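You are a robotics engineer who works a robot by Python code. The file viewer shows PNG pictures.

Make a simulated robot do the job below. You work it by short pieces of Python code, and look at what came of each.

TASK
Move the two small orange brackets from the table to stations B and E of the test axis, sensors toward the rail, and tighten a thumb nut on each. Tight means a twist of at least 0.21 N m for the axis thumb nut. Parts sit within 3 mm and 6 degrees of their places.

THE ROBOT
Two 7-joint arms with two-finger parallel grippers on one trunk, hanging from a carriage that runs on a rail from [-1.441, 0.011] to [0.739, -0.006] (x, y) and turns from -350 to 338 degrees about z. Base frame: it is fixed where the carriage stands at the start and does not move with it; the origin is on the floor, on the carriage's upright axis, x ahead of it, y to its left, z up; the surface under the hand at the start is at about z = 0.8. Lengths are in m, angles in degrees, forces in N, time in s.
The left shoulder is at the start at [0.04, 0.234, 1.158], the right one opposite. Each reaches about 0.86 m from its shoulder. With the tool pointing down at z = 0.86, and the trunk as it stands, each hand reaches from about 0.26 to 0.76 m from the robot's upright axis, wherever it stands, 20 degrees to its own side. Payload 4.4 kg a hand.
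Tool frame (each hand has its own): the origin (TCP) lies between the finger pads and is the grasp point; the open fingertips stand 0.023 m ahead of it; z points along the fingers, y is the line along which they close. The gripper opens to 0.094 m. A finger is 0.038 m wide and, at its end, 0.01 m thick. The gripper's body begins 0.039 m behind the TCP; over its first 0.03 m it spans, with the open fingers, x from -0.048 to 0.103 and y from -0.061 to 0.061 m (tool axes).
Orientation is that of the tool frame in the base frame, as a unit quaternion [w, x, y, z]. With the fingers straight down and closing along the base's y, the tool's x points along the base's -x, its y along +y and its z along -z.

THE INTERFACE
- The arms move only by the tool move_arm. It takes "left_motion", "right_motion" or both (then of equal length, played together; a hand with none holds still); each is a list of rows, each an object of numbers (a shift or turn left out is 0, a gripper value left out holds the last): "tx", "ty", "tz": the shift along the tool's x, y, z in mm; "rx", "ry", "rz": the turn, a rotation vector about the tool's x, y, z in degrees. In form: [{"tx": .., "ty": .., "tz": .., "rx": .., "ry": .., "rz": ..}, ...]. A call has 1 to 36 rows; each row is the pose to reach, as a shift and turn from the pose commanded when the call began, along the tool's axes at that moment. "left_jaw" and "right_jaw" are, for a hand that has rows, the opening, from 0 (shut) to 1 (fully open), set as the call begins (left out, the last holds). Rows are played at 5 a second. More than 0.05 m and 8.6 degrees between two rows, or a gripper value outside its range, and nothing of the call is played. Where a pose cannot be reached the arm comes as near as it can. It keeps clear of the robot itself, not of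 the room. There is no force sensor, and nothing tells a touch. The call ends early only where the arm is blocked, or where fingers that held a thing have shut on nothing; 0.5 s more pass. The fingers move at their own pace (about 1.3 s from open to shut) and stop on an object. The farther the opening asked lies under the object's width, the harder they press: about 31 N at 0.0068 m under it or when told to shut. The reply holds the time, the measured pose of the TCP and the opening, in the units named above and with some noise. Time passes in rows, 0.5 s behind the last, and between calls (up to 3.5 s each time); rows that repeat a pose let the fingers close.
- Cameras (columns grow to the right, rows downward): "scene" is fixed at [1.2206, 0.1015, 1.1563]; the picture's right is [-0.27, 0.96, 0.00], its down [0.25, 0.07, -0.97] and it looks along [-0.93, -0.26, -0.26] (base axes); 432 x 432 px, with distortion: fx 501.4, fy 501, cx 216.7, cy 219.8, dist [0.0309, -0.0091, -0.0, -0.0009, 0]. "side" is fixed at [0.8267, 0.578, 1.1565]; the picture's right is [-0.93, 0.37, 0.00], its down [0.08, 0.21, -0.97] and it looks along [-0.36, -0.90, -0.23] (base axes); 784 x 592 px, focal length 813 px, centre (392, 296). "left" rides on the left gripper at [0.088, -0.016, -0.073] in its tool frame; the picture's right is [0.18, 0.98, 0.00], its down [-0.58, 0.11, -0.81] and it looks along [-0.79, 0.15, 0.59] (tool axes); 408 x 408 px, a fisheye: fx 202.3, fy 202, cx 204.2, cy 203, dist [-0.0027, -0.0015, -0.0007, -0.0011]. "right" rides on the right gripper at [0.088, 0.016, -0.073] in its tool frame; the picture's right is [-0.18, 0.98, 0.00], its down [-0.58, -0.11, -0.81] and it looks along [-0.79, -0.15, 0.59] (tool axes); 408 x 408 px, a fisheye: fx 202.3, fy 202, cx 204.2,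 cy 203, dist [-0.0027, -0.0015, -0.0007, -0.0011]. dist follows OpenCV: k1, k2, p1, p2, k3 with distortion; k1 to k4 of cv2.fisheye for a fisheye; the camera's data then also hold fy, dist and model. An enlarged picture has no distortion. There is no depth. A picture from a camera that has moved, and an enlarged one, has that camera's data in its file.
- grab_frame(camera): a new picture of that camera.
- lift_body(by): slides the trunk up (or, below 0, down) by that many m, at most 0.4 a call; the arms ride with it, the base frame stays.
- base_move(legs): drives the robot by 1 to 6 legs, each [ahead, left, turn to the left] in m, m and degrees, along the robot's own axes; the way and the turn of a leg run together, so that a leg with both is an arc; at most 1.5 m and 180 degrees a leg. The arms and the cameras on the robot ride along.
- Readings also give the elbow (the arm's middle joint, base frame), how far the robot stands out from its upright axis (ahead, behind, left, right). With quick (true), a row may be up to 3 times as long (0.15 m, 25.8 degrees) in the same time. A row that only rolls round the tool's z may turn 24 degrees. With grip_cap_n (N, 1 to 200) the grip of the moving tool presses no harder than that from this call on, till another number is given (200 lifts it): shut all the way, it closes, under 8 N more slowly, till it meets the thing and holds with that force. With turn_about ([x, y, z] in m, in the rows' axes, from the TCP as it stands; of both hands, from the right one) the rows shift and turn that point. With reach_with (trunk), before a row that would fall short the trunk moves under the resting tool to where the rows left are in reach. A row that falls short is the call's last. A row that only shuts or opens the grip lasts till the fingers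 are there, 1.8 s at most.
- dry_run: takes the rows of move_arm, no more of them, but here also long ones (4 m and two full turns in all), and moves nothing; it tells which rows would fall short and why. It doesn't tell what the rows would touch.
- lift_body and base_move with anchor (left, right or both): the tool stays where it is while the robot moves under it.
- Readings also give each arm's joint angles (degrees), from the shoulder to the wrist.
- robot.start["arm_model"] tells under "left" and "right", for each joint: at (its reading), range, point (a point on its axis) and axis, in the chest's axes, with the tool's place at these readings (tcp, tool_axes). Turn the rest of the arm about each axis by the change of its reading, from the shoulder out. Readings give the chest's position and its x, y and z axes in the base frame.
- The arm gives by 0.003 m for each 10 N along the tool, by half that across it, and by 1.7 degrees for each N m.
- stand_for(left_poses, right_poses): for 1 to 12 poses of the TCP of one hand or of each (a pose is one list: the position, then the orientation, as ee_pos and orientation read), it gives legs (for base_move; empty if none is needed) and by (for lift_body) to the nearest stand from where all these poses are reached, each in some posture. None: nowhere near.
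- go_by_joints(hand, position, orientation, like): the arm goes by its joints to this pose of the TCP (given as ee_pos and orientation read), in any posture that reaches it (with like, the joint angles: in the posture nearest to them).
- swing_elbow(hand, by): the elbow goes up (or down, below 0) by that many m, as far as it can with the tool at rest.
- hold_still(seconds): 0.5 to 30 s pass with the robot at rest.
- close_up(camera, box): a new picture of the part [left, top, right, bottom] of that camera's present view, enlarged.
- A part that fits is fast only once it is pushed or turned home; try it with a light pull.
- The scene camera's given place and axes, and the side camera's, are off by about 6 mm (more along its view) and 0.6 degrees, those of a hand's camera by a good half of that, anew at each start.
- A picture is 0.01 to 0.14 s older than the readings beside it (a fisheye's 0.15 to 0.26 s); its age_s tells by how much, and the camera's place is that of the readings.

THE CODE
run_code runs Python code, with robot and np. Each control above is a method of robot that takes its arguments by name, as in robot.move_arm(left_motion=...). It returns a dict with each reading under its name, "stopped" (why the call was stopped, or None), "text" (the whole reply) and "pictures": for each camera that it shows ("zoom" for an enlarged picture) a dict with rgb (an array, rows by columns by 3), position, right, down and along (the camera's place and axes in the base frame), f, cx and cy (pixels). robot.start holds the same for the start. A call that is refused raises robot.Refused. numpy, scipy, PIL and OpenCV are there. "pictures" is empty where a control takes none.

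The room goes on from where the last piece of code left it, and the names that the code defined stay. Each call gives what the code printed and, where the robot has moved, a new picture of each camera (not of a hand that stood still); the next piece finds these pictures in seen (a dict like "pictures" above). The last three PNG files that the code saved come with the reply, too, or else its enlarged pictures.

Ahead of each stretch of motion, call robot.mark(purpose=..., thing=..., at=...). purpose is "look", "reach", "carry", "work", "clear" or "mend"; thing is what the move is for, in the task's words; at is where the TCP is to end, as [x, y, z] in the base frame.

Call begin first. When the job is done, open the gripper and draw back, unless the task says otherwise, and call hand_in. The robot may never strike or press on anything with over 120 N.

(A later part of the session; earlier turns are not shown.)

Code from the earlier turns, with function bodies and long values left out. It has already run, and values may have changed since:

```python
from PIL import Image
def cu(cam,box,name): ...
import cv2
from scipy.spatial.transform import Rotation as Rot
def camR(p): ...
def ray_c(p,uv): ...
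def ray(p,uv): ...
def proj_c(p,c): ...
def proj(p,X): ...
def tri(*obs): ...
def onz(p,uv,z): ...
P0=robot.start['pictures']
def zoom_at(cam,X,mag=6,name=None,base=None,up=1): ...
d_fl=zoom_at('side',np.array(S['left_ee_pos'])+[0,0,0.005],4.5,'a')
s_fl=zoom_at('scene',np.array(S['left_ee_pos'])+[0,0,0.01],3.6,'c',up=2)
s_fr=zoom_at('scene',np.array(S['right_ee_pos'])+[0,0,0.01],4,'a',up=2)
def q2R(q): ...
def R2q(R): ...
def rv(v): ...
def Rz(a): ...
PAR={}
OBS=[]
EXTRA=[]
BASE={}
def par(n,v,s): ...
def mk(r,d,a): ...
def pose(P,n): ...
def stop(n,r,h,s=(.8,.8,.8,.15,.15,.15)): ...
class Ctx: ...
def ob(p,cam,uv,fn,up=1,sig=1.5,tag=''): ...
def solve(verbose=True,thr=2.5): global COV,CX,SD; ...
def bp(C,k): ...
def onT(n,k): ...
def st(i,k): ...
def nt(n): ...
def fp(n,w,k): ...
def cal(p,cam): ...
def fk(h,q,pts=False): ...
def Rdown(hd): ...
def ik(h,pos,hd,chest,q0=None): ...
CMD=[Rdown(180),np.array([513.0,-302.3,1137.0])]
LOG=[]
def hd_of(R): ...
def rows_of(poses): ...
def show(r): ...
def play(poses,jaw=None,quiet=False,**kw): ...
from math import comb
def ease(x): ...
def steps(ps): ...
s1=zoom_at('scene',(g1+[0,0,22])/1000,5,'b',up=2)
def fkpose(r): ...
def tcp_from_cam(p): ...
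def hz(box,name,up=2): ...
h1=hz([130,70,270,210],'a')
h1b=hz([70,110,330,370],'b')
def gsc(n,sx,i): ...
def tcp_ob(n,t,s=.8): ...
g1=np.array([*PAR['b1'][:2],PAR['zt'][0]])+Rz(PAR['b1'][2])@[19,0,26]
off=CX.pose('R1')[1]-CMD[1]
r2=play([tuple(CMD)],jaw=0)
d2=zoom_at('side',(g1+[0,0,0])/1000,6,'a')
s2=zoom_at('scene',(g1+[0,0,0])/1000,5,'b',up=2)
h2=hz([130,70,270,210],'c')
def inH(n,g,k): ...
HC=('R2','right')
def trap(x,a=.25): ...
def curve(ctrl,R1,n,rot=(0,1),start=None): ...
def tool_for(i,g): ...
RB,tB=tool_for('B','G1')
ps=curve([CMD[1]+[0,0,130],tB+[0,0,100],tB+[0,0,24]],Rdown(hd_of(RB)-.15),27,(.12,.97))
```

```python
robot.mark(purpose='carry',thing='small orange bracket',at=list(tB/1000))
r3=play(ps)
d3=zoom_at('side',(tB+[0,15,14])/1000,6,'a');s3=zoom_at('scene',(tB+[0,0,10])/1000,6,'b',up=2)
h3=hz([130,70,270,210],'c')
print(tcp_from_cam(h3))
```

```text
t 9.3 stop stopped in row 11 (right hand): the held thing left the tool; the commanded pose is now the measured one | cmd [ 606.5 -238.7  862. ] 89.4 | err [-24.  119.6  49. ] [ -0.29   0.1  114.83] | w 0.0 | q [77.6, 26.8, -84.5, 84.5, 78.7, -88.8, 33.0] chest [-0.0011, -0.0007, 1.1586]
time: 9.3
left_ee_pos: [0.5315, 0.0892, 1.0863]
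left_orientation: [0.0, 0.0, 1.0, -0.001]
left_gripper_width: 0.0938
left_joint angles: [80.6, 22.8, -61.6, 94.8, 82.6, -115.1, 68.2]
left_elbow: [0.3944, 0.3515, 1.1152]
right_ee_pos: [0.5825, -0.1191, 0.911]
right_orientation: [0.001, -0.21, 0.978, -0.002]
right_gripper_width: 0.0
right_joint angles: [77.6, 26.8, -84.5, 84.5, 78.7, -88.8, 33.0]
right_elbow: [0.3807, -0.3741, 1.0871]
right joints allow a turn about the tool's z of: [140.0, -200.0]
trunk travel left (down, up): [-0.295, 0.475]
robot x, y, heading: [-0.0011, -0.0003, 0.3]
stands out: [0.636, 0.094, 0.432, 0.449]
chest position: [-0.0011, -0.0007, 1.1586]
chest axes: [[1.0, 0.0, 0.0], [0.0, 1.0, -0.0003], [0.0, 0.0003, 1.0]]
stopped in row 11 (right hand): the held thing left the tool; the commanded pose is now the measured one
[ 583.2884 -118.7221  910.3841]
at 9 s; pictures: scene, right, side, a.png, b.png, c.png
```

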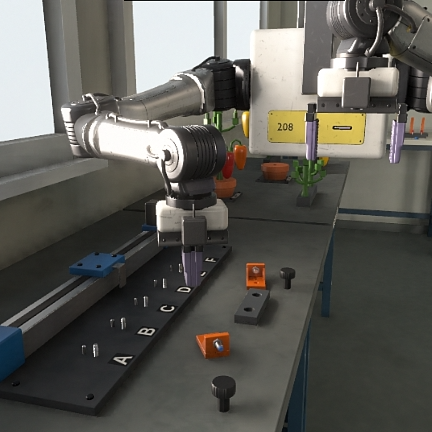

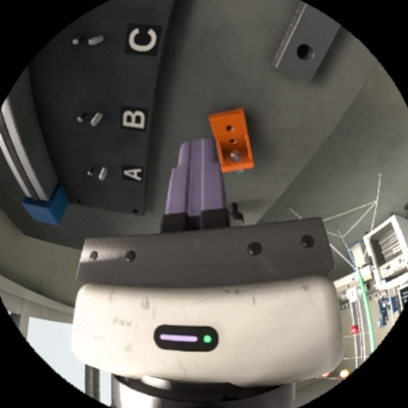

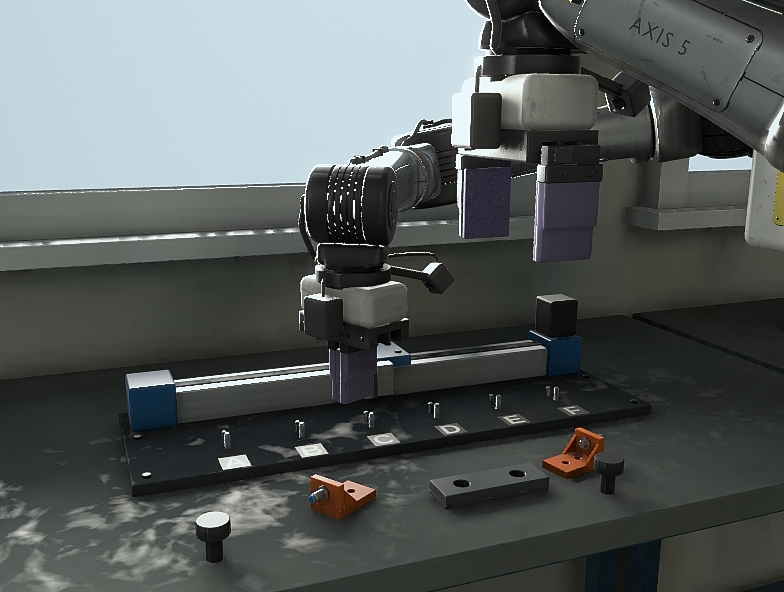

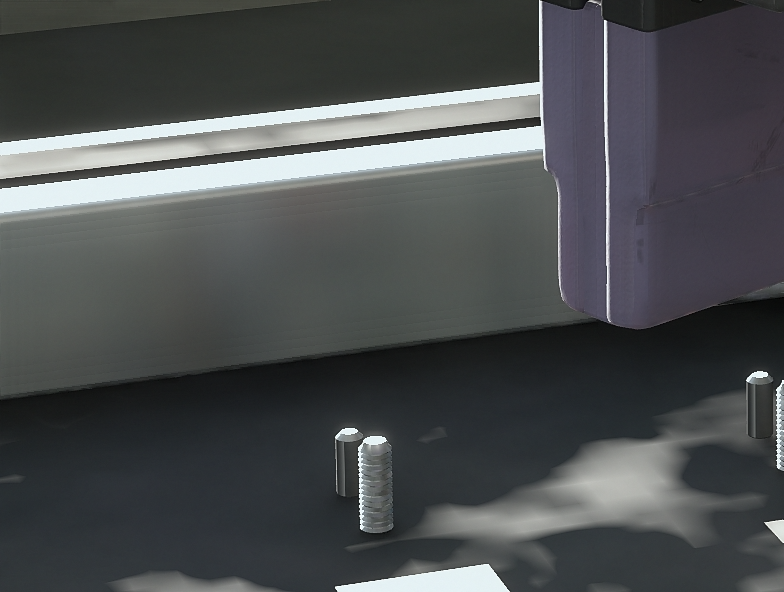

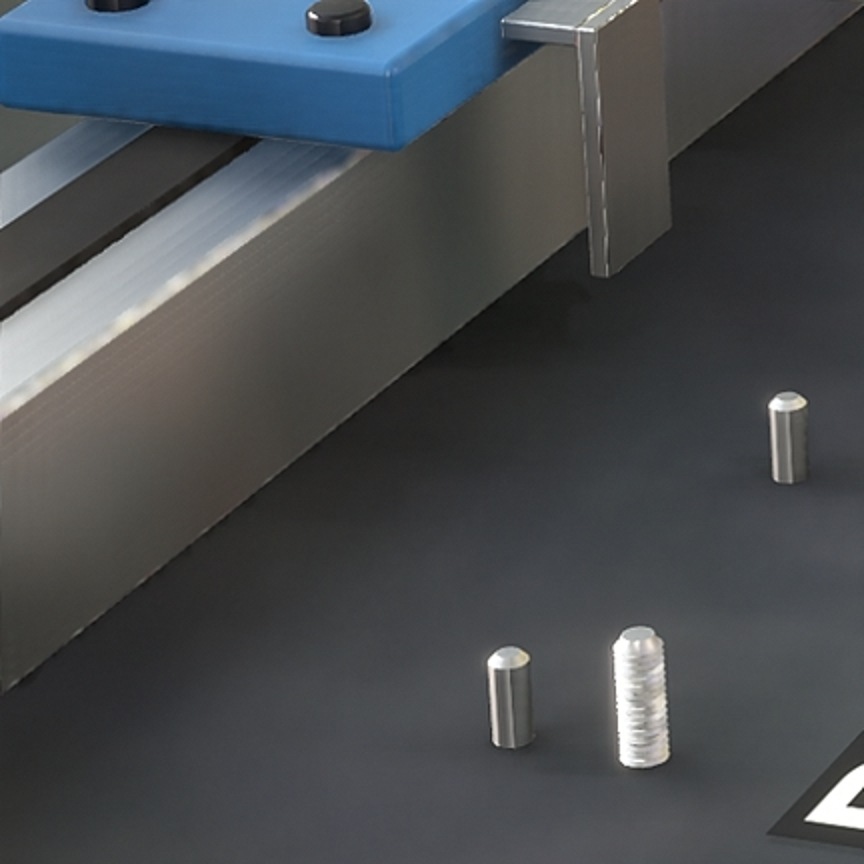

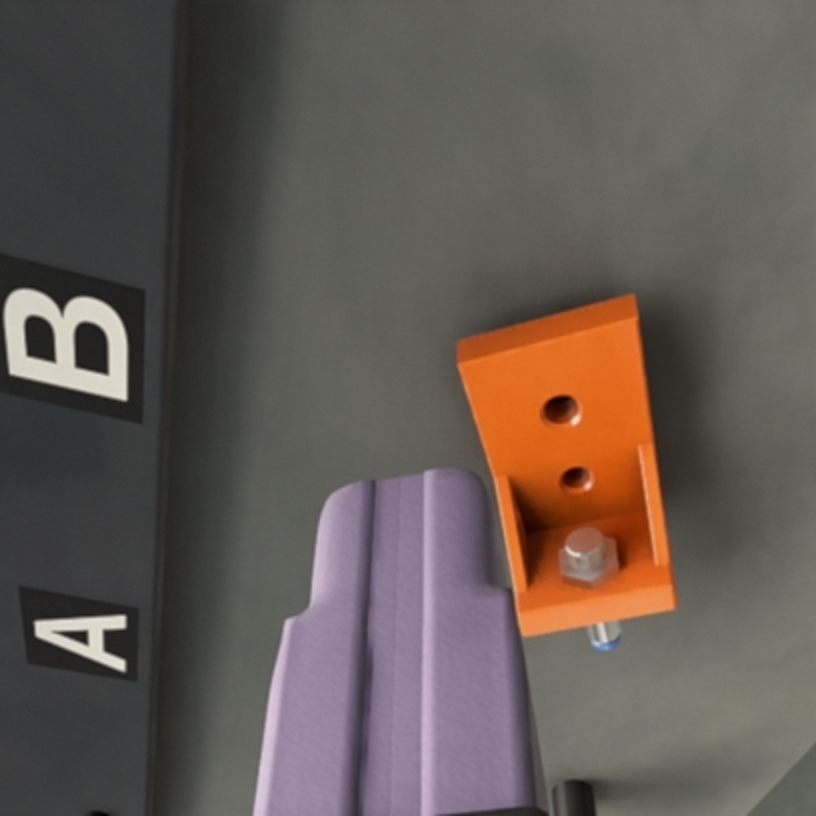

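```python
stop('R3',r3,'right');tcp_ob('R3',tcp_from_cam(h3))
d3b=zoom_at('side',[.605,-.075,.815],6,'a');s3b=zoom_at('scene',[.615,-.075,.815],6,'b',up=2)
s3c=zoom_at('scene',[.583,-.119,.93],4,'c',up=2)
```

```text
at 9 s; pictures: a.png, b.png, c.png
```

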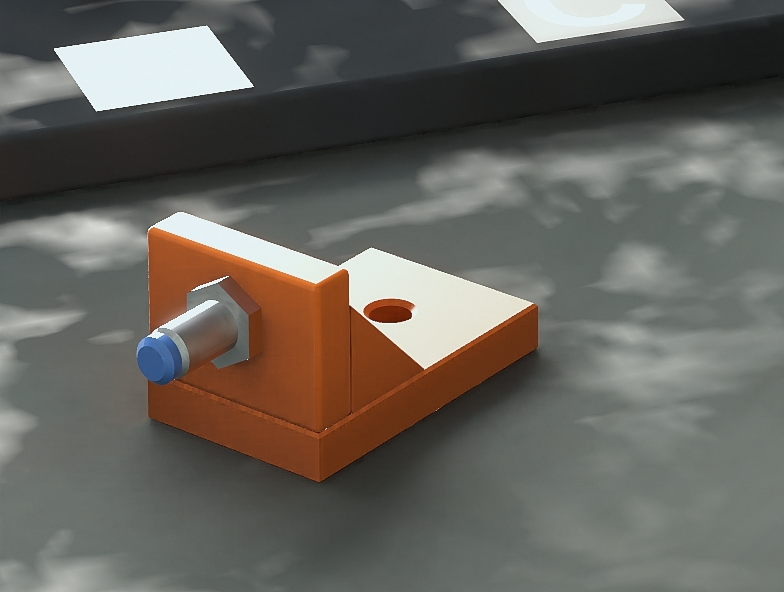

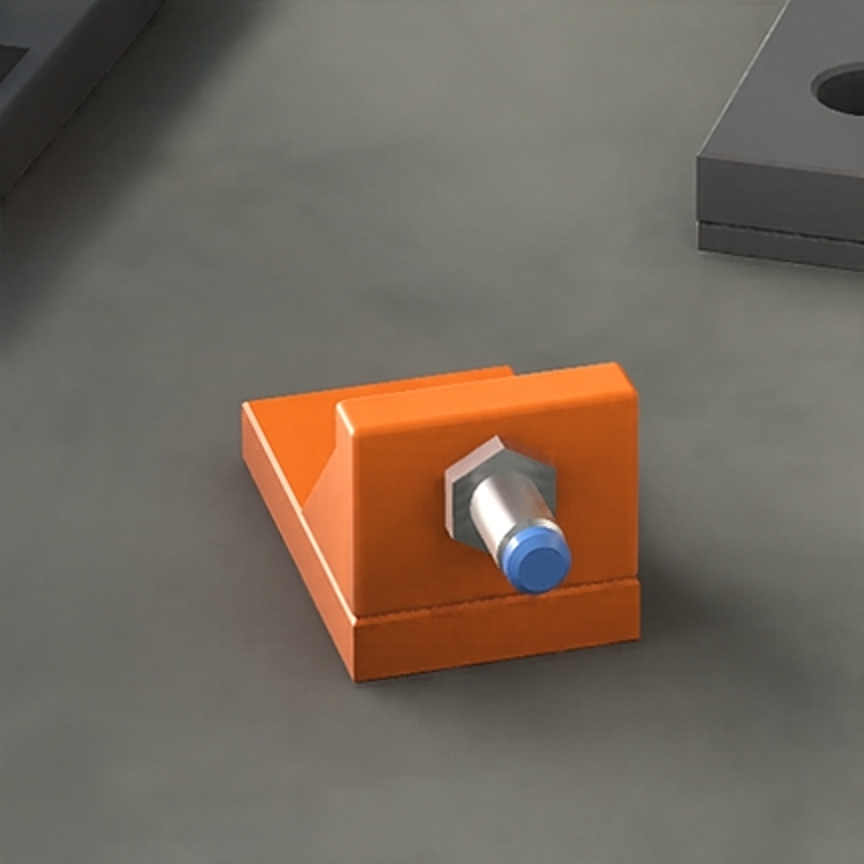

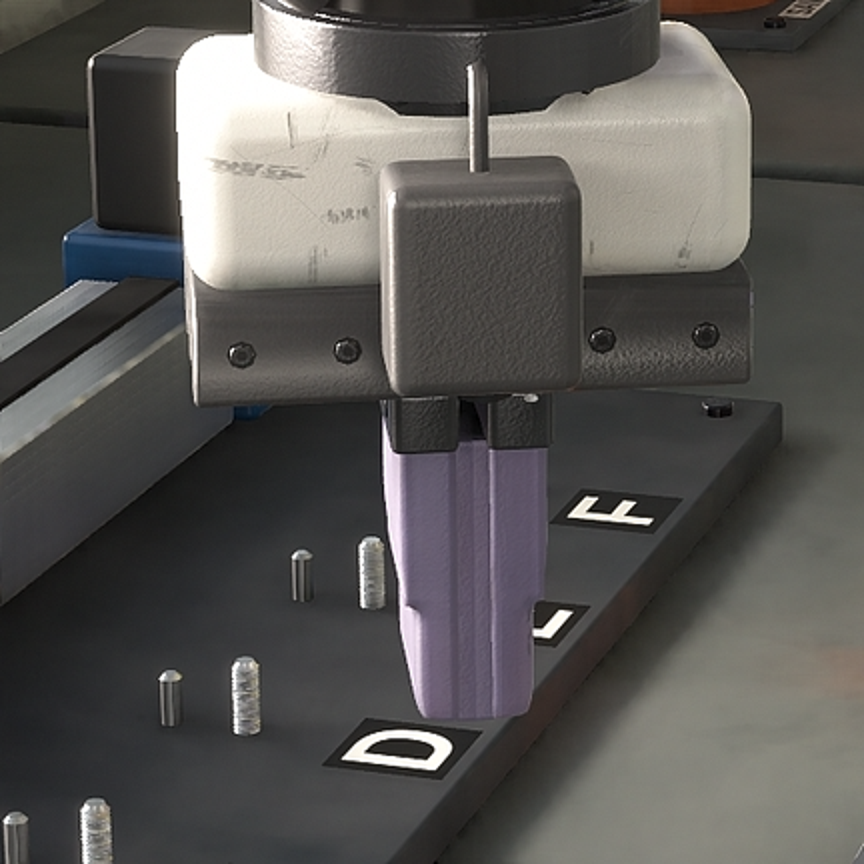

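```python
par('b1b',[595,-80,27],30);HC=('R3','right')
for k,uv in {'big':(389,311),'b-T':(372,248),'b+T':(538,305),'b+0':(538,349),'f+0':(320,483),'f+T':(320,435),'f-0':(148,416),'tip':(153,362)}.items(): ob(d3b,'side',uv,onT('b1b',k),1,1.5,k)
for k,uv in {'b-T':(241,402),'b+T':(510,365),'f-0':(355,683),'f-T':(355,620),'f+0':(641,639),'f+T':(641,578),'tip':(539,569)}.items(): ob(s3b,'scene',uv,onT('b1b',k),2,1,k)
for k,uv in {'big':(561,411),'small':(576,480),'b-0':(458,340),'b+0':(634,293),'back':(583,541),'f-H':(523,637),'f+H':(677,608)}.items(): ob(h3,HC,uv,onT('b1b',k),2,1,'h3'+k)
for i,uv in enumerate([(241,354),(346,350),(601,339),(705,335)]): ob(s3c,'scene',uv,gsc('R3',-1,i),2,.8,'gs3')
solve()
for n in ('zt','zp','ax','b1b','R3'): print(n,PAR[n].round(2),SD[n].round(2))
print(CX.pose('R3'),hd_of(CX.pose('R3')[0]),fkpose(r3))
CMD[0],CMD[1]=CX.pose('R3')[0].copy(),CX.pose('R3')[1].copy()
```

```text
rms 0.6310024610263786
  bad side [443. 190.] L0-+t [ 1.3053 -4.8667]
  bad ('R1', 'right') [145.  145.5] h+-t [ 3.031  -0.7853]
  bad ('R3', 'right') [317.  146.5] h3b+0 [-2.7956 -0.8611]
  bad ('R3', 'right') [338.5 304. ] h3f+H [ 2.1738 -1.9719]
zt [799.35] [0.58]
zp [812.02] [0.6]
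ax [ 607.06 -219.36  269.49   80.13] [0.44 0.43 0.12 0.18]
b1b [596.58 -88.22  31.57] [0.38 0.39 0.17]
R3 [ 1.76  0.34  0.74 -0.12  0.13 -0.31] [0.5  0.35 0.36 0.11 0.16 0.23]
(array([[-0.9096, -0.4155, -0.0002],
       [-0.4155,  0.9096, -0.0026],
       [ 0.0012, -0.0023, -1.    ]]), array([ 580.7574, -119.5103,  910.2603])) 204.54801107401406 (array([[-0.9115, -0.4113,  0.0046],
       [-0.4113,  0.9115, -0.0032],
       [-0.0029, -0.0048, -1.    ]]), array([ 583.186 , -118.8862, -246.6975]))
at 9 s; pictures: none, as the robot has not moved
```

```python
OBS[:]=[o for o in OBS if not o[5].startswith('h3')]
solve()
for n in ('zt','zp','ax','b1b','R3'): print(n,PAR[n].round(2),SD[n].round(2))
CMD[0],CMD[1]=CX.pose('R3')[0].copy(),CX.pose('R3')[1].copy();print(CMD)
g1=np.array([*PAR['b1b'][:2],PAR['zt'][0]])+Rz(PAR['b1b'][2])@[20,0,25.5]
ps=curve([g1+[0,0,75],g1+[0,0,42]],Rdown(PAR['b1b'][2]+180),6)
robot.mark(purpose='mend',thing='small orange bracket',at=list(g1/1000))
r4=play(ps,jaw=.55)
d4=zoom_at('side',(g1+[0,0,55])/1000,5,'a');s4=zoom_at('scene',(g1+[0,0,50])/1000,4.5,'b',up=2)
h4=hz([130,70,270,210],'c');print(tcp_from_cam(h4))
```

```text
rms 0.5457161840328038
  bad side [443. 190.] L0-+t [ 1.5814 -4.8074]
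  bad ('R1', 'right') [145.  145.5] h+-t [ 3.082  -0.5173]
zt [799.18] [0.57]
zp [811.8] [0.59]
ax [ 606.74 -219.43  269.54   80.15] [0.44 0.43 0.12 0.18]
b1b [596.17 -88.33  31.76] [0.37 0.39 0.17]
R3 [-0.36  0.06  0.19  0.03 -0.01  0.01] [0.56 0.34 0.37 0.13 0.15 0.15]
[array([[-0.9119, -0.4104,  0.0032],
       [-0.4104,  0.9119, -0.0039],
       [-0.0013, -0.0049, -1.    ]]), array([ 582.8021, -118.8964,  910.8135])]
t 10.9 stop None | cmd [613.2 -77.8 866.7] 211.8 | err [-0.4 -0.4  0.3] [-0.14  0.08 -0.08] | w 0.0515 | q [74.9, 17.6, -85.7, 70.6, 76.5, -85.0, 21.3] chest [-0.0012, -0.0003, 1.1586]
[613.7254 -76.6347 867.1417]
at 11 s; pictures: scene, right, side, a.png, b.png, c.png
```

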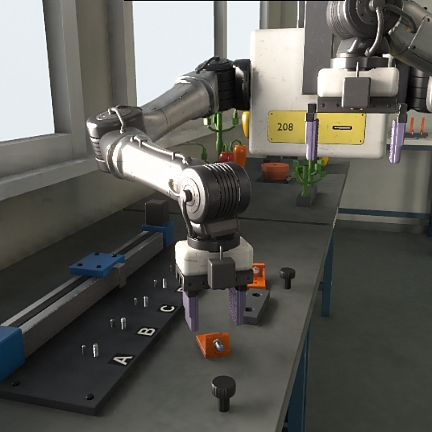

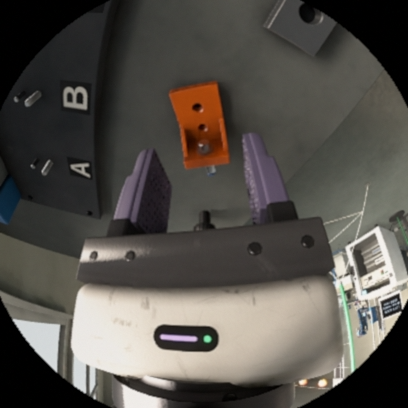

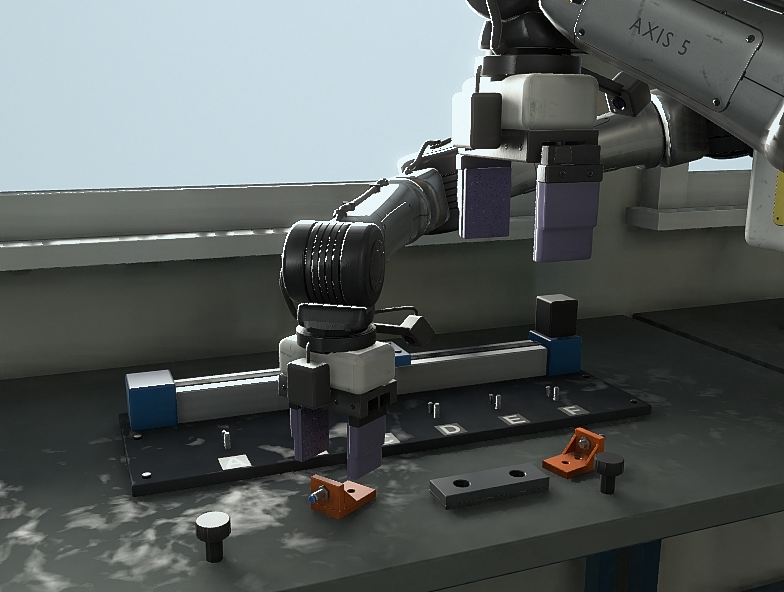

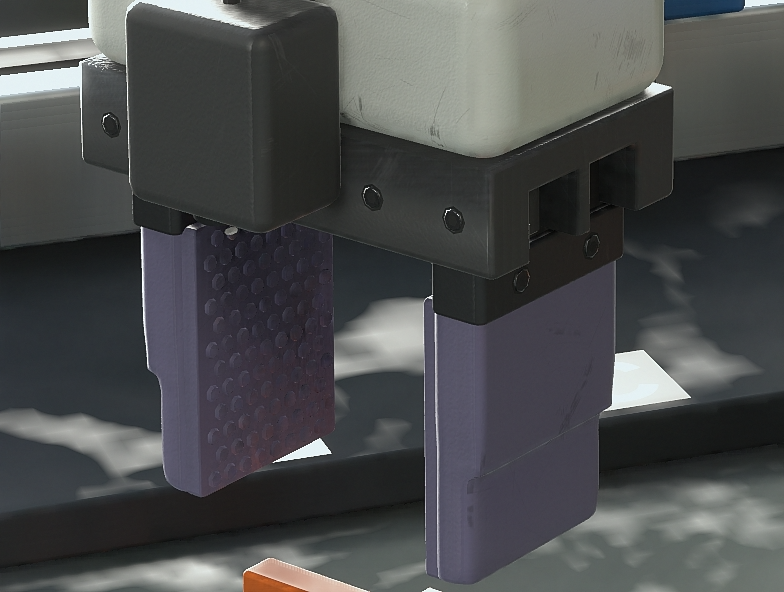

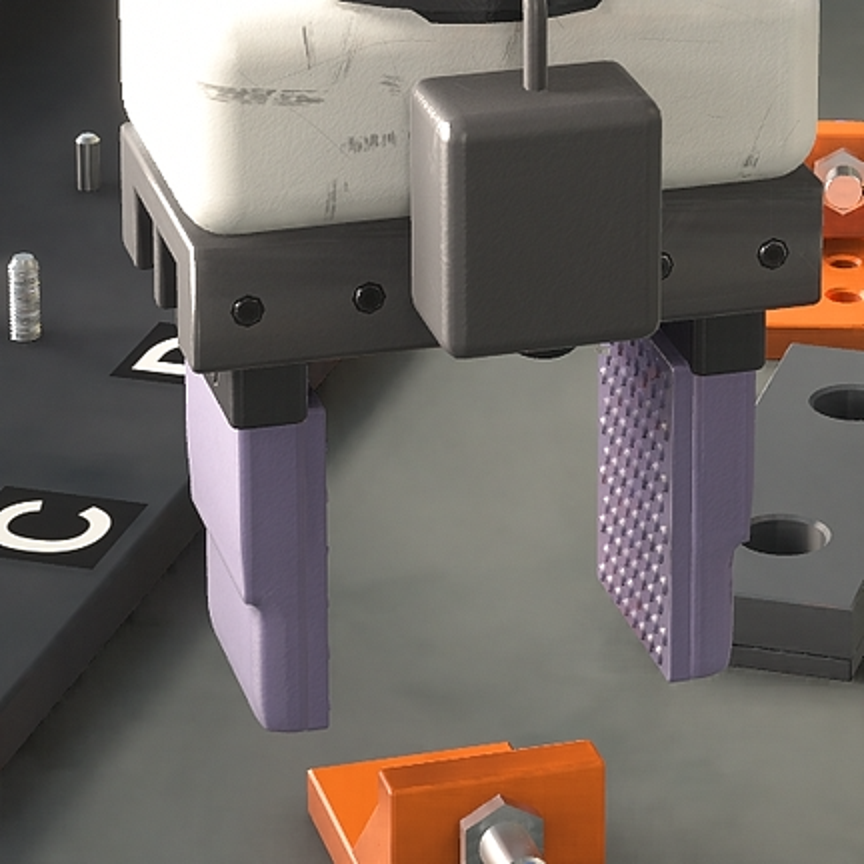

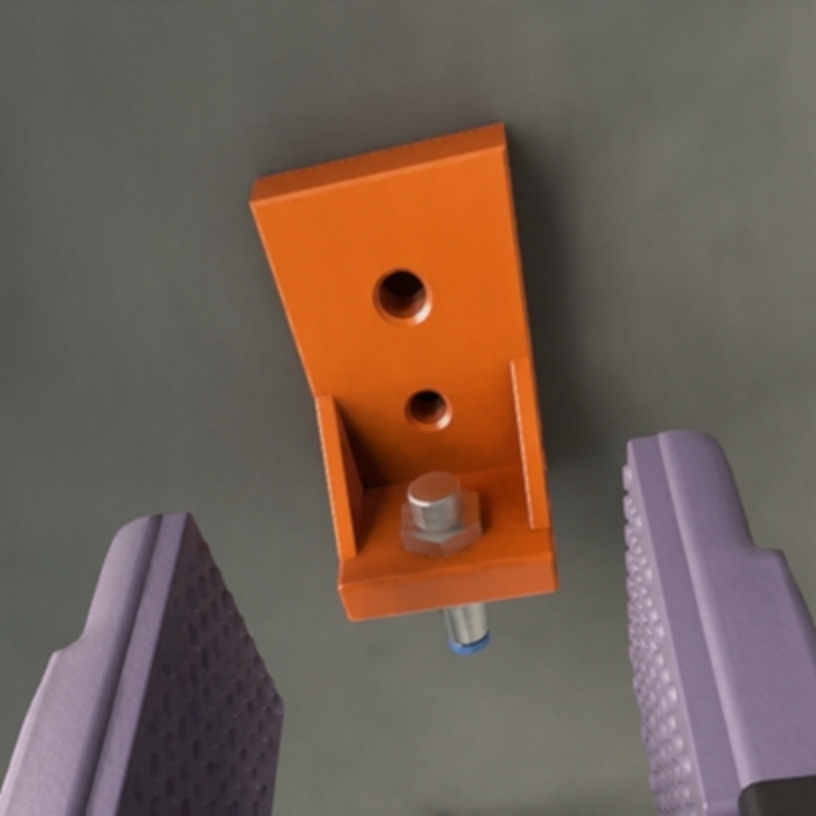

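```python
stop('R4',r4,'right');tcp_ob('R4',tcp_from_cam(h4));HC=('R4','right');par('w4',51.5,.5);c4=CMD[1].copy()
for k,uv in {'big':(402,297),'small':(428,410),'b-T':(249,205),'b+T':(507,147),'b-0':(255,179),'b+0':(504,122),'back':(434,487),'f-H':(350,621),'f+H':(558,590)}.items(): ob(h4,HC,uv,onT('b1b',k),2,1,'h4'+k)
for i,uv in [(0,(247,310)),(1,(368,297)),(3,(772,253))]: ob(s4,'scene',uv,gsc('R4',-1,i),2,.8,'gs4')
for i,uv in [(0,(110,124)),(2,(372,197)),(3,(453,220))]: ob(d4,'side',uv,gsc('R4',-1,i),1,1.2,'gs4')
for k,uv in {'-+s':(521,281),'++s':(592,245),'--z':(202,497)}.items(): ob(d4,'side',uv,fp('R4','w4',k),1,1.5,'R4'+k)
solve();off=CX.pose('R4')[1]-CMD[1];print(off,CX.pose('R4'))
g1=np.array([*PAR['b1b'][:2],PAR['zt'][0]])+Rz(PAR['b1b'][2])@[20,0,25.5]
play(curve([g1-off],CMD[0],6))
r5=play([tuple(CMD)]*4,jaw=0)
h5=hz([130,70,270,210],'c');print(tcp_from_cam(h5))
d5=zoom_at('side',g1/1000,6,'a')
```

```text
rms 0.7767688787193119
  bad side [443. 190.] L0-+t [ 1.2378 -4.9174]
  bad ('R1', 'right') [145.  145.5] h+-t [ 3.2434 -0.5201]
  bad ('R4', 'right') [217.  243.5] h4back [-0.8714  3.0078]
  bad ('R4', 'right') [175.  310.5] h4f-H [-1.8092  4.549 ]
  bad ('R4', 'right') [279. 295.] h4f+H [1.1998 5.1582]
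  bad side [202. 497.] R4--z [-5.6133  0.3243]
[ 0.3475  0.6195 -0.3637] (array([[-0.851 , -0.5251,  0.0055],
       [-0.5251,  0.851 , -0.0014],
       [-0.0039, -0.0041, -1.    ]]), array([613.5216, -77.1807, 866.3132]))
t 12.5 stop None | cmd [612.5 -78.5 825.3] 211.8 | err [-0.7  1.3 -1.5] [-0.11 -0.03 -0.19] | w 0.0515 | q [71.4, 16.4, -86.5, 67.3, 74.1, -81.6, 19.9] chest [-0.0011, -0.0004, 1.1586]
t 14.1 stop None | cmd [612.5 -78.5 825.3] 211.8 | err [-0.8  1.8 -1.4] [-0.11 -0.03 -0.19] | w 0.0336 | q [71.4, 16.4, -86.5, 67.3, 74.1, -81.6, 19.9] chest [-0.0011, -0.0004, 1.1586]
[612.2316 -77.3687 823.7583]
at 14 s; pictures: scene, right, side, c.png, a.png
```

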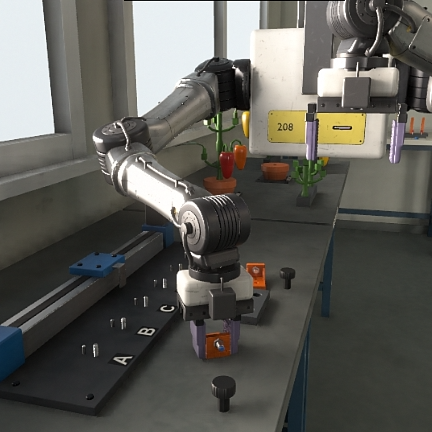

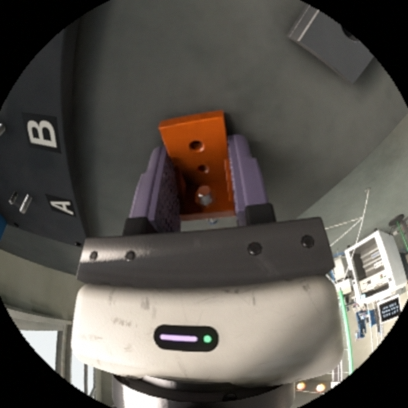

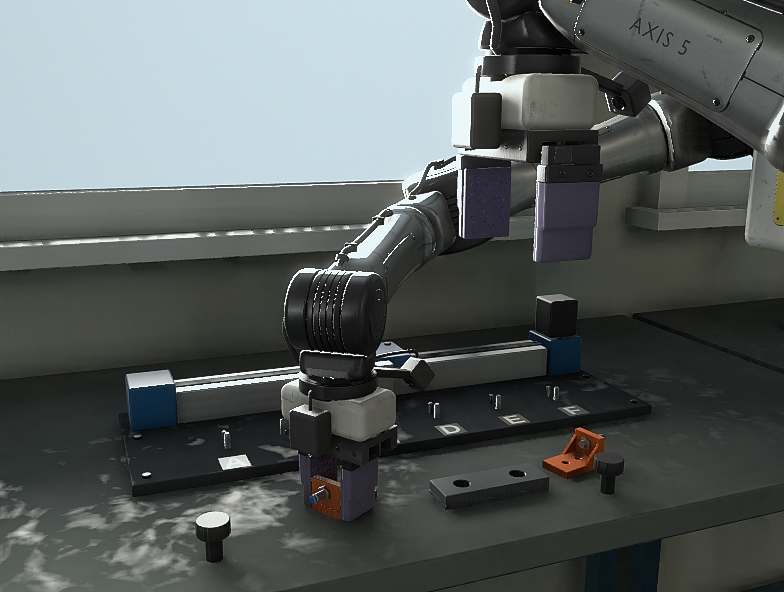

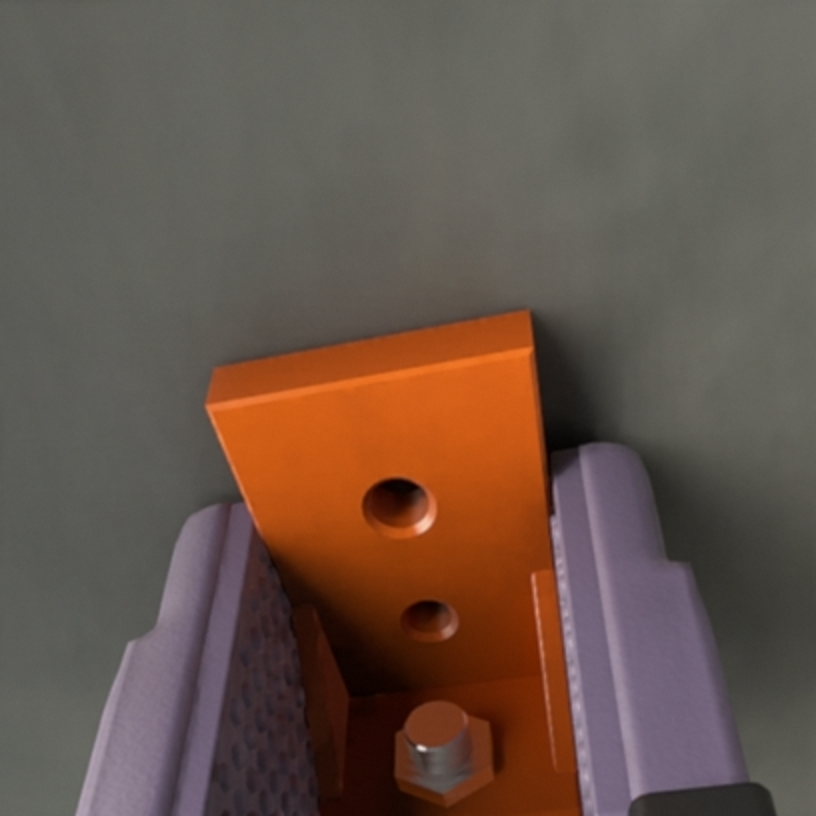

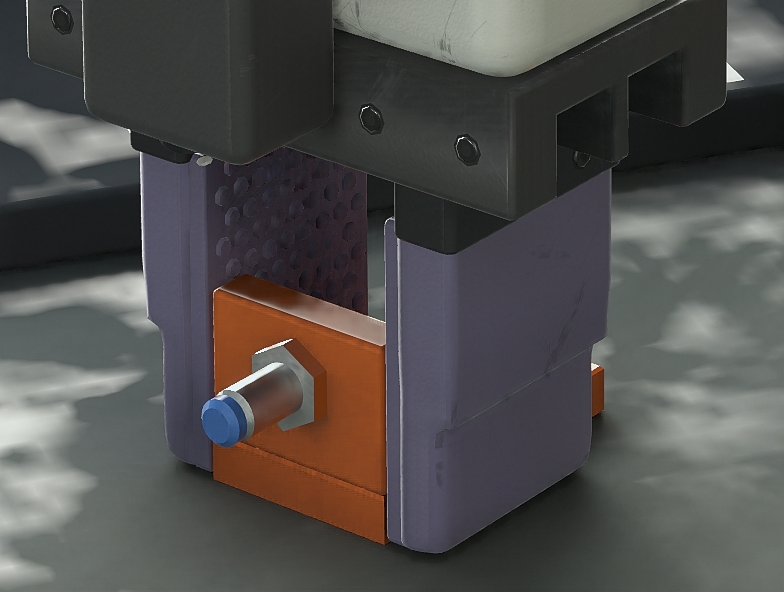

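```python
OBS[:]=[o for o in OBS if not (o[5].startswith('h4') or o[5] in('R4--z','L0-+t','h+-t'))]
stop('R5',r5,'right');tcp_ob('R5',tcp_from_cam(h5));HC=('R5','right')
BASE['G1b']=(np.diag([-1.,1,-1]),np.array([20,0,25.]));par('G1b',np.zeros(6),[3,1,3,.5,1,.5])
for k,uv in {'big':(400,508),'small':(430,620),'b-T':(206,406),'b+T':(535,348),'b-0':(215,368),'b+0':(531,309),'back':(436,724)}.items(): ob(h5,HC,uv,inH('R5','G1b',k),2,1,'h5'+k)
for k,uv in {'f-0':(213,480),'f+0':(386,545),'f+T':(386,497),'b+T':(604,366),'b+0':(604,411),'tip':(218,424)}.items(): ob(d5,'side',uv,inH('R5','G1b',k),1,1.5,'d5'+k)
for i,uv in [(0,(62,19)),(2,(371,118)),(3,(467,150))]: ob(d5,'side',uv,gsc('R5',-1,i),1,1.2,'gs5')
solve()
print(PAR['G1b'],SD['G1b'],CX.pose('R5'),CX.pose('R5')[1]-CMD[1],CX.pose('R4')[1]-c4)
off=CX.pose('R5')[1]-CMD[1]
RB,tB=tool_for('B','G1b');print(RB,tB,hd_of(RB))
ps=curve([CMD[1]+[0,0,90],tB+[0,0,80],tB+[0,0,23]-off],Rdown(hd_of(RB)),26,(.15,.97));print(steps(ps))
robot.mark(purpose='carry',thing='small orange bracket',at=list(tB/1000))
r6=play(ps)
```

```text
rms 0.49547558510223244
[ 0.5712  0.1315  1.013   0.119  -0.0409  0.0116] [0.225  0.1313 0.4447 0.3029 0.2477 0.2006] (array([[-0.8517, -0.5241,  0.0016],
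       [-0.5241,  0.8517, -0.0024],
       [-0.0001, -0.0029, -1.    ]]), array([612.1633, -76.9696, 823.6154])) [-0.377   1.552  -1.6958] [-0.3744  0.0921 -0.5562]
[[ 0.0079  1.     -0.0021]
 [ 1.     -0.0079  0.0007]
 [ 0.0007 -0.0021 -1.    ]] [ 606.5005 -238.6952  836.1638] 89.5473790360651
(np.float64(14.031422013642224), np.float64(6.743999506911526))
t 19.7 stop None | cmd [ 606.9 -240.2  860.9] 89.5 | err [ 1.3 -1.8 -0.2] [ 0.08 -0.08  0.21] | w 0.0336 | q [68.8, 36.1, -76.7, 78.3, 73.4, -86.8, 130.9] chest [-0.0012, -0.0004, 1.1585]
at 20 s; pictures: scene, right, side
```

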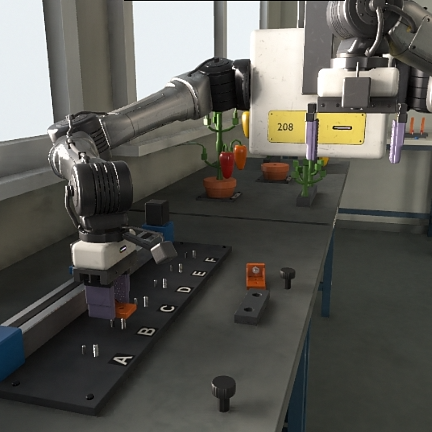

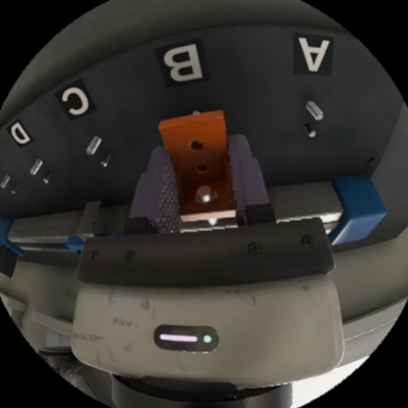

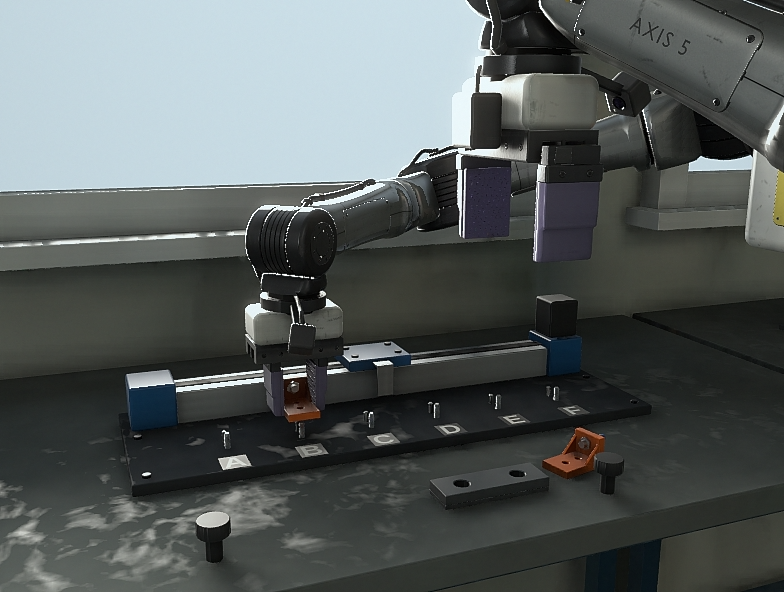

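```python
d6=zoom_at('side',(tB+[0,15,20])/1000,6,'a');s6=zoom_at('scene',(tB+[0,5,10])/1000,6,'b',up=2)
h6=hz([130,70,270,210],'c');print(tcp_from_cam(h6))
```

```text
[ 608.0111 -241.6674  860.3203]
at 20 s; pictures: a.png, b.png, c.png
```

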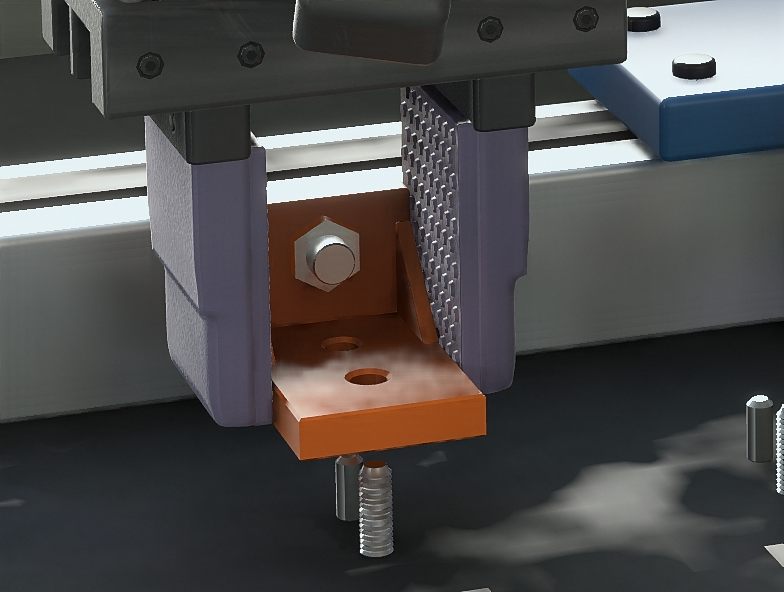

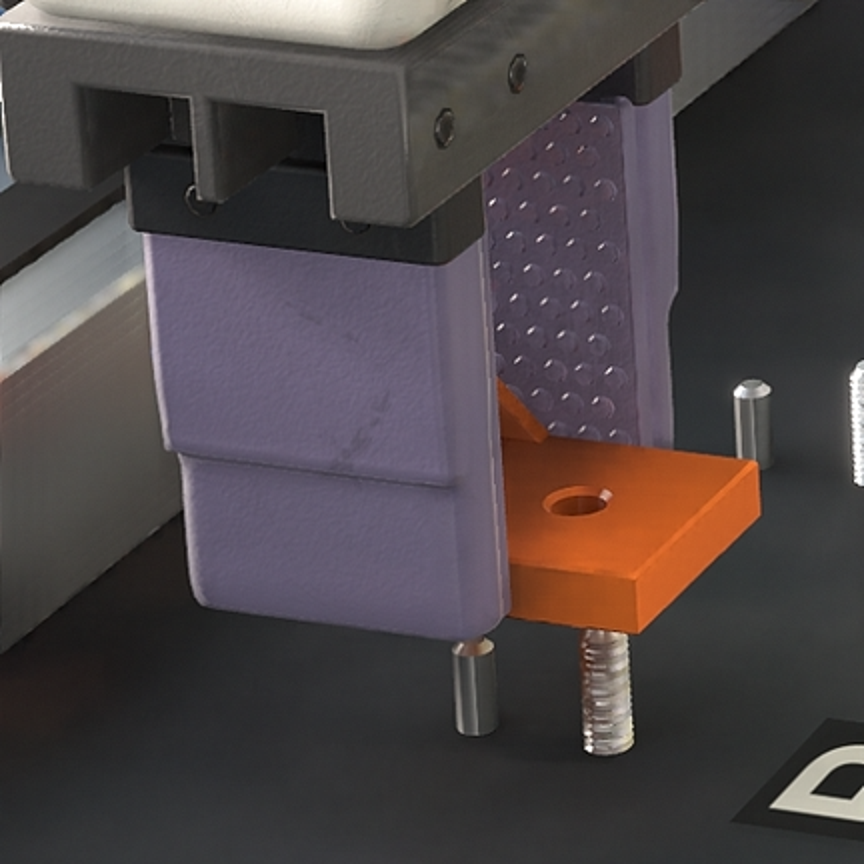

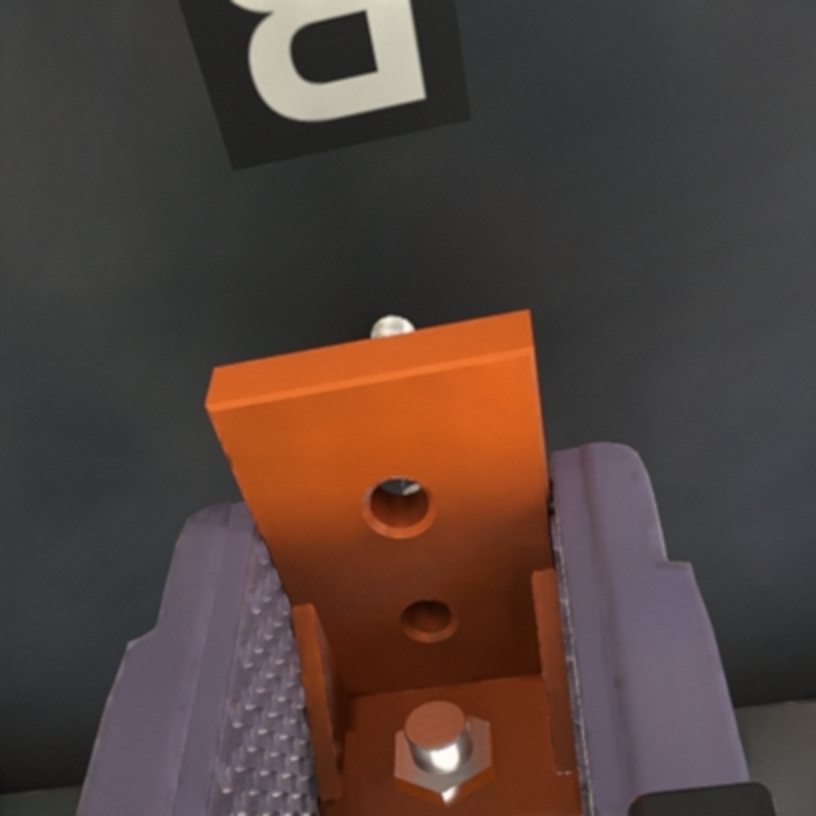

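```python
stop('R6',r6,'right');tcp_ob('R6',tcp_from_cam(h6));HC=('R6','right')
for k,uv in {'b+T':(300,419),'b+0':(301,460),'b-T':(486,394),'b-0':(486,435),'big':(368,376),'small':(341,343),'back':(333,263)}.items(): ob(d6,'side',uv,inH('R6','G1b',k),1,1.2,'d6'+k)
for k,uv in {'b+T':(635,578),'b+0':(638,635),'b-T':(759,461),'b-0':(761,515),'big':(578,501)}.items(): ob(s6,'scene',uv,inH('R6','G1b',k),2,.8,'s6'+k)
for i,uv in [(3,(150,65)),(2,(250,54)),(1,(490,29)),(0,(586,19))]: ob(d6,'side',uv,gsc('R6',1,i),1,1.2,'gs6')
for i,uv in [(3,(445,128)),(2,(518,73))]: ob(s6,'scene',uv,gsc('R6',1,i),2,.8,'gs6')
ob(d3,'side',(375.5,439.5),st('B','st'),1,.8);ob(d3,'side',(349.5,431),st('B','pt'),1,.8)
ob(s3,'scene',(638,633),st('B','st'),2,.6);ob(s3,'scene',(508.5,652),st('B','pt'),2,.6)
solve()
R6,t6=CX.pose('R6');RB,tB=tool_for('B','G1b')
print(t6,t6-CMD[1],'to go',tB-t6,np.degrees(Rot.from_matrix(RB@R6.T).as_rotvec()))
print(inH('R6','G1b','big')(CX)-st('B','st')(CX),inH('R6','G1b','small')(CX)-st('B','pt')(CX))
for c,t,r in LOG: print((fkpose(r)[1]+np.array(r['chest position'])*1000).round(1),np.array(r['right_ee_pos'])*1000,t.round(1))
for n in('R1','R2','R3','R4','R5','R6'):print(n,CX.pose(n)[1])
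```

```text
rms 0.500968017768738
[ 607.1644 -240.9932  860.7515] [ 0.2869 -0.746  -0.108 ] to go [ -0.4367   2.0467 -24.7966] [ 0.0565  0.0639 -0.3062]
[ 0.3512 -2.062  15.9945] [ 0.4477 -2.0624 21.0522]
[570.4 -77.3 866.8] [570.7 -75.9 864.6] [571.3 -76.1 867.8]
[572.  -75.7 826.3] [572.6 -74.4 826.9] [572.1 -74.4 826.9]
[572.  -75.7 826.3] [572.6 -74.4 826.8] [572.1 -74.4 826.9]
[ 582.1 -119.6  911.9] [ 582.5 -119.1  911. ] [ 606.5 -238.7  862. ]
[611.9 -78.1 867.4] [612.8 -78.2 867. ] [613.2 -77.8 866.7]
[611.4 -78.6 824.5] [611.8 -77.2 823.8] [612.5 -78.5 825.3]
[611.4 -78.6 824.5] [611.7 -76.7 823.9] [612.5 -78.5 825.3]
[ 606.2 -241.5  861.3] [ 608.2 -242.   860.7] [ 606.9 -240.2  860.9]
R1 [570.8841 -76.3276 866.2811]
R2 [572.3431 -74.5382 825.7119]
R3 [ 582.8083 -119.0598  911.0222]
R4 [612.9371 -77.8436 865.9912]
R5 [612.3547 -76.9235 823.4855]
R6 [ 607.1644 -240.9932  860.7515]
at 20 s; pictures: none, as the robot has not moved
```

```python
off=t6-CMD[1]
r7=play(curve([tB-off+[0,0,23],tB-off+[0,0,17.5]],Rz(-.3)@CMD[0],4))
```

```text
t 20.8 stop None | cmd [ 606.4 -238.2  853.6] 89.2 | err [ 0.5  1.8 -0.5] [ 0.24 -0.08  0.1 ] | w 0.0336 | q [68.2, 35.6, -76.8, 78.0, 72.9, -86.3, 131.5] chest [-0.0011, -0.0004, 1.1585]
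at 21 s; pictures: scene, right, side
```

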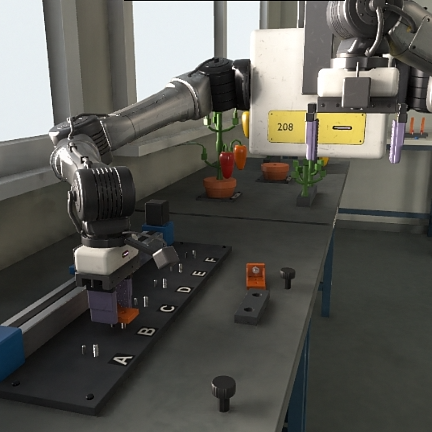

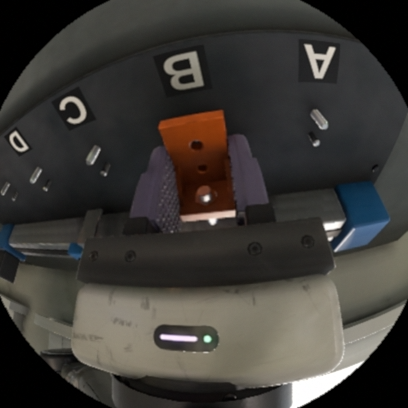

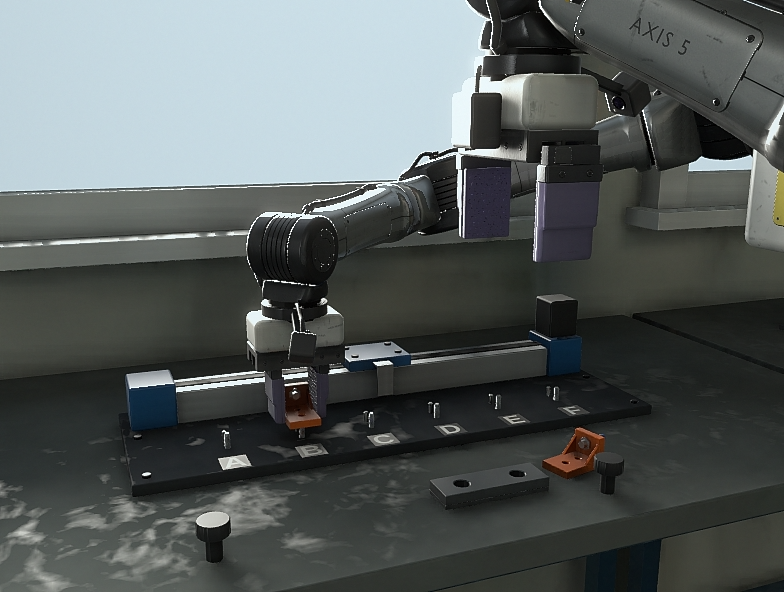

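```python
def pj(p,cam,X):
    R,t=CX.pose(cam);return proj_c(p,(np.atleast_2d(X)-t)@R)
def overlay(p,cam,X,name,up=1,col=(0,255,0)):
    im=np.array(Image.fromarray(p['rgb']).resize((p['rgb'].shape[1]*up,p['rgb'].shape[0]*up),Image.BICUBIC));U=pj(p,cam,X)*up
    for u,v in U: cv2.circle(im,(int(round(u)),int(round(v))),2,col,-1)
    Image.fromarray(im).save(name+'.png');return U.round(0)
KS=['b+T','b+0','b-T','b-0','big','small','back']
def bpts(i,dz,ks=KS): return np.array([st(i,'sb')(CX)+[0,0,dz]+Rz(PAR['ax'][2])@np.array(bp(CX,k)) for k in ks])
d7=zoom_at('side',(tB+[0,15,20])/1000,6);s7=zoom_at('scene',(tB+[0,5,10])/1000,6)
print(overlay(d7,'side',bpts('B',17.5),'a').tolist());print(overlay(s7,'scene',bpts('B',17.5),'b',2).tolist())
```

```text
[[310.0, 462.0], [311.0, 503.0], [497.0, 436.0], [498.0, 477.0], [380.0, 418.0], [354.0, 384.0], [346.0, 304.0]]
[[655.0, 621.0], [658.0, 680.0], [777.0, 502.0], [780.0, 559.0], [598.0, 545.0], [466.0, 527.0], [428.0, 419.0]]
at 21 s; pictures: a.png, b.png
```

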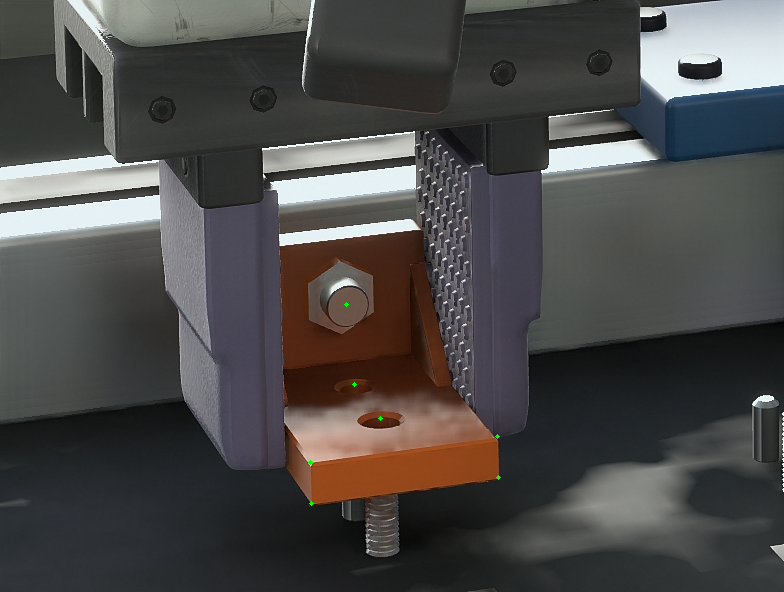

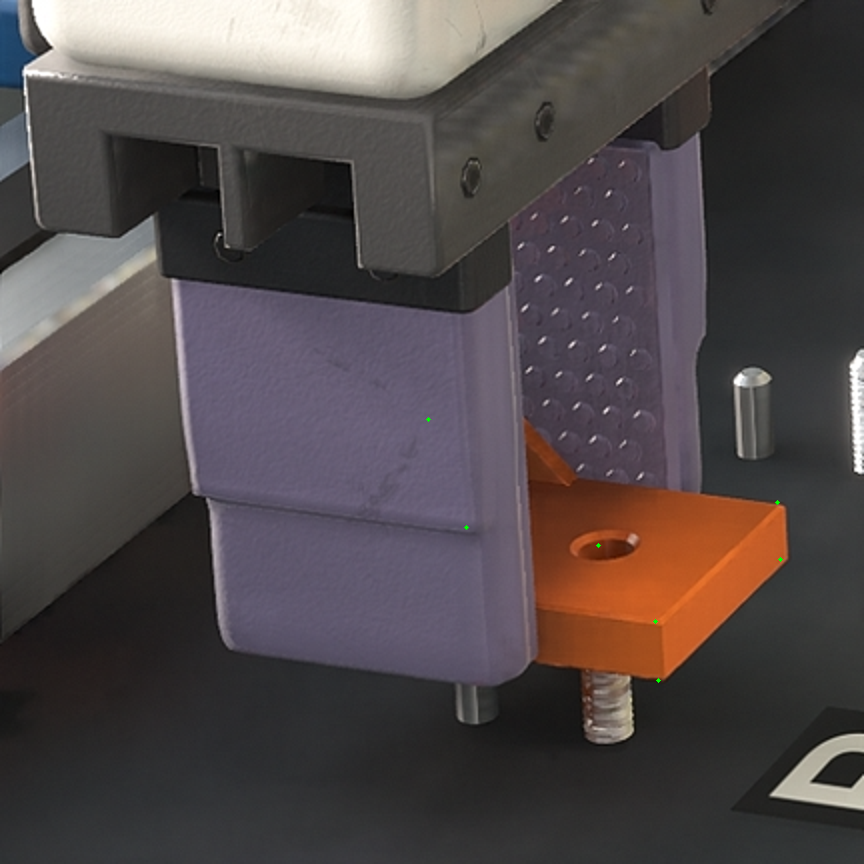

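```python
c=CMD[1].copy()
robot.mark(purpose='carry',thing='small orange bracket',at=list(tB/1000))
ps=[(CMD[0],c+[0,y,-z]) for y,z in [(-.6,.3),(-.9,1.2),(-.9,2.7),(-.9,4.5),(-.9,6.5),(-.9,8.7),(-.9,11.5),(-.9,14.3),(-.9,16.5),(-.9,17.8)]]
r8=play(ps)
```

```text
t 23.0 stop None | cmd [ 606.4 -239.1  835.8] 89.2 | err [0.9 0.8 2.6] [ 0.24 -0.08  0.1 ] | w 0.0336 | q [66.8, 35.1, -77.0, 76.5, 71.9, -84.8, 130.8] chest [-0.0011, -0.0004, 1.1585]
at 23 s; pictures: scene, right, side
```

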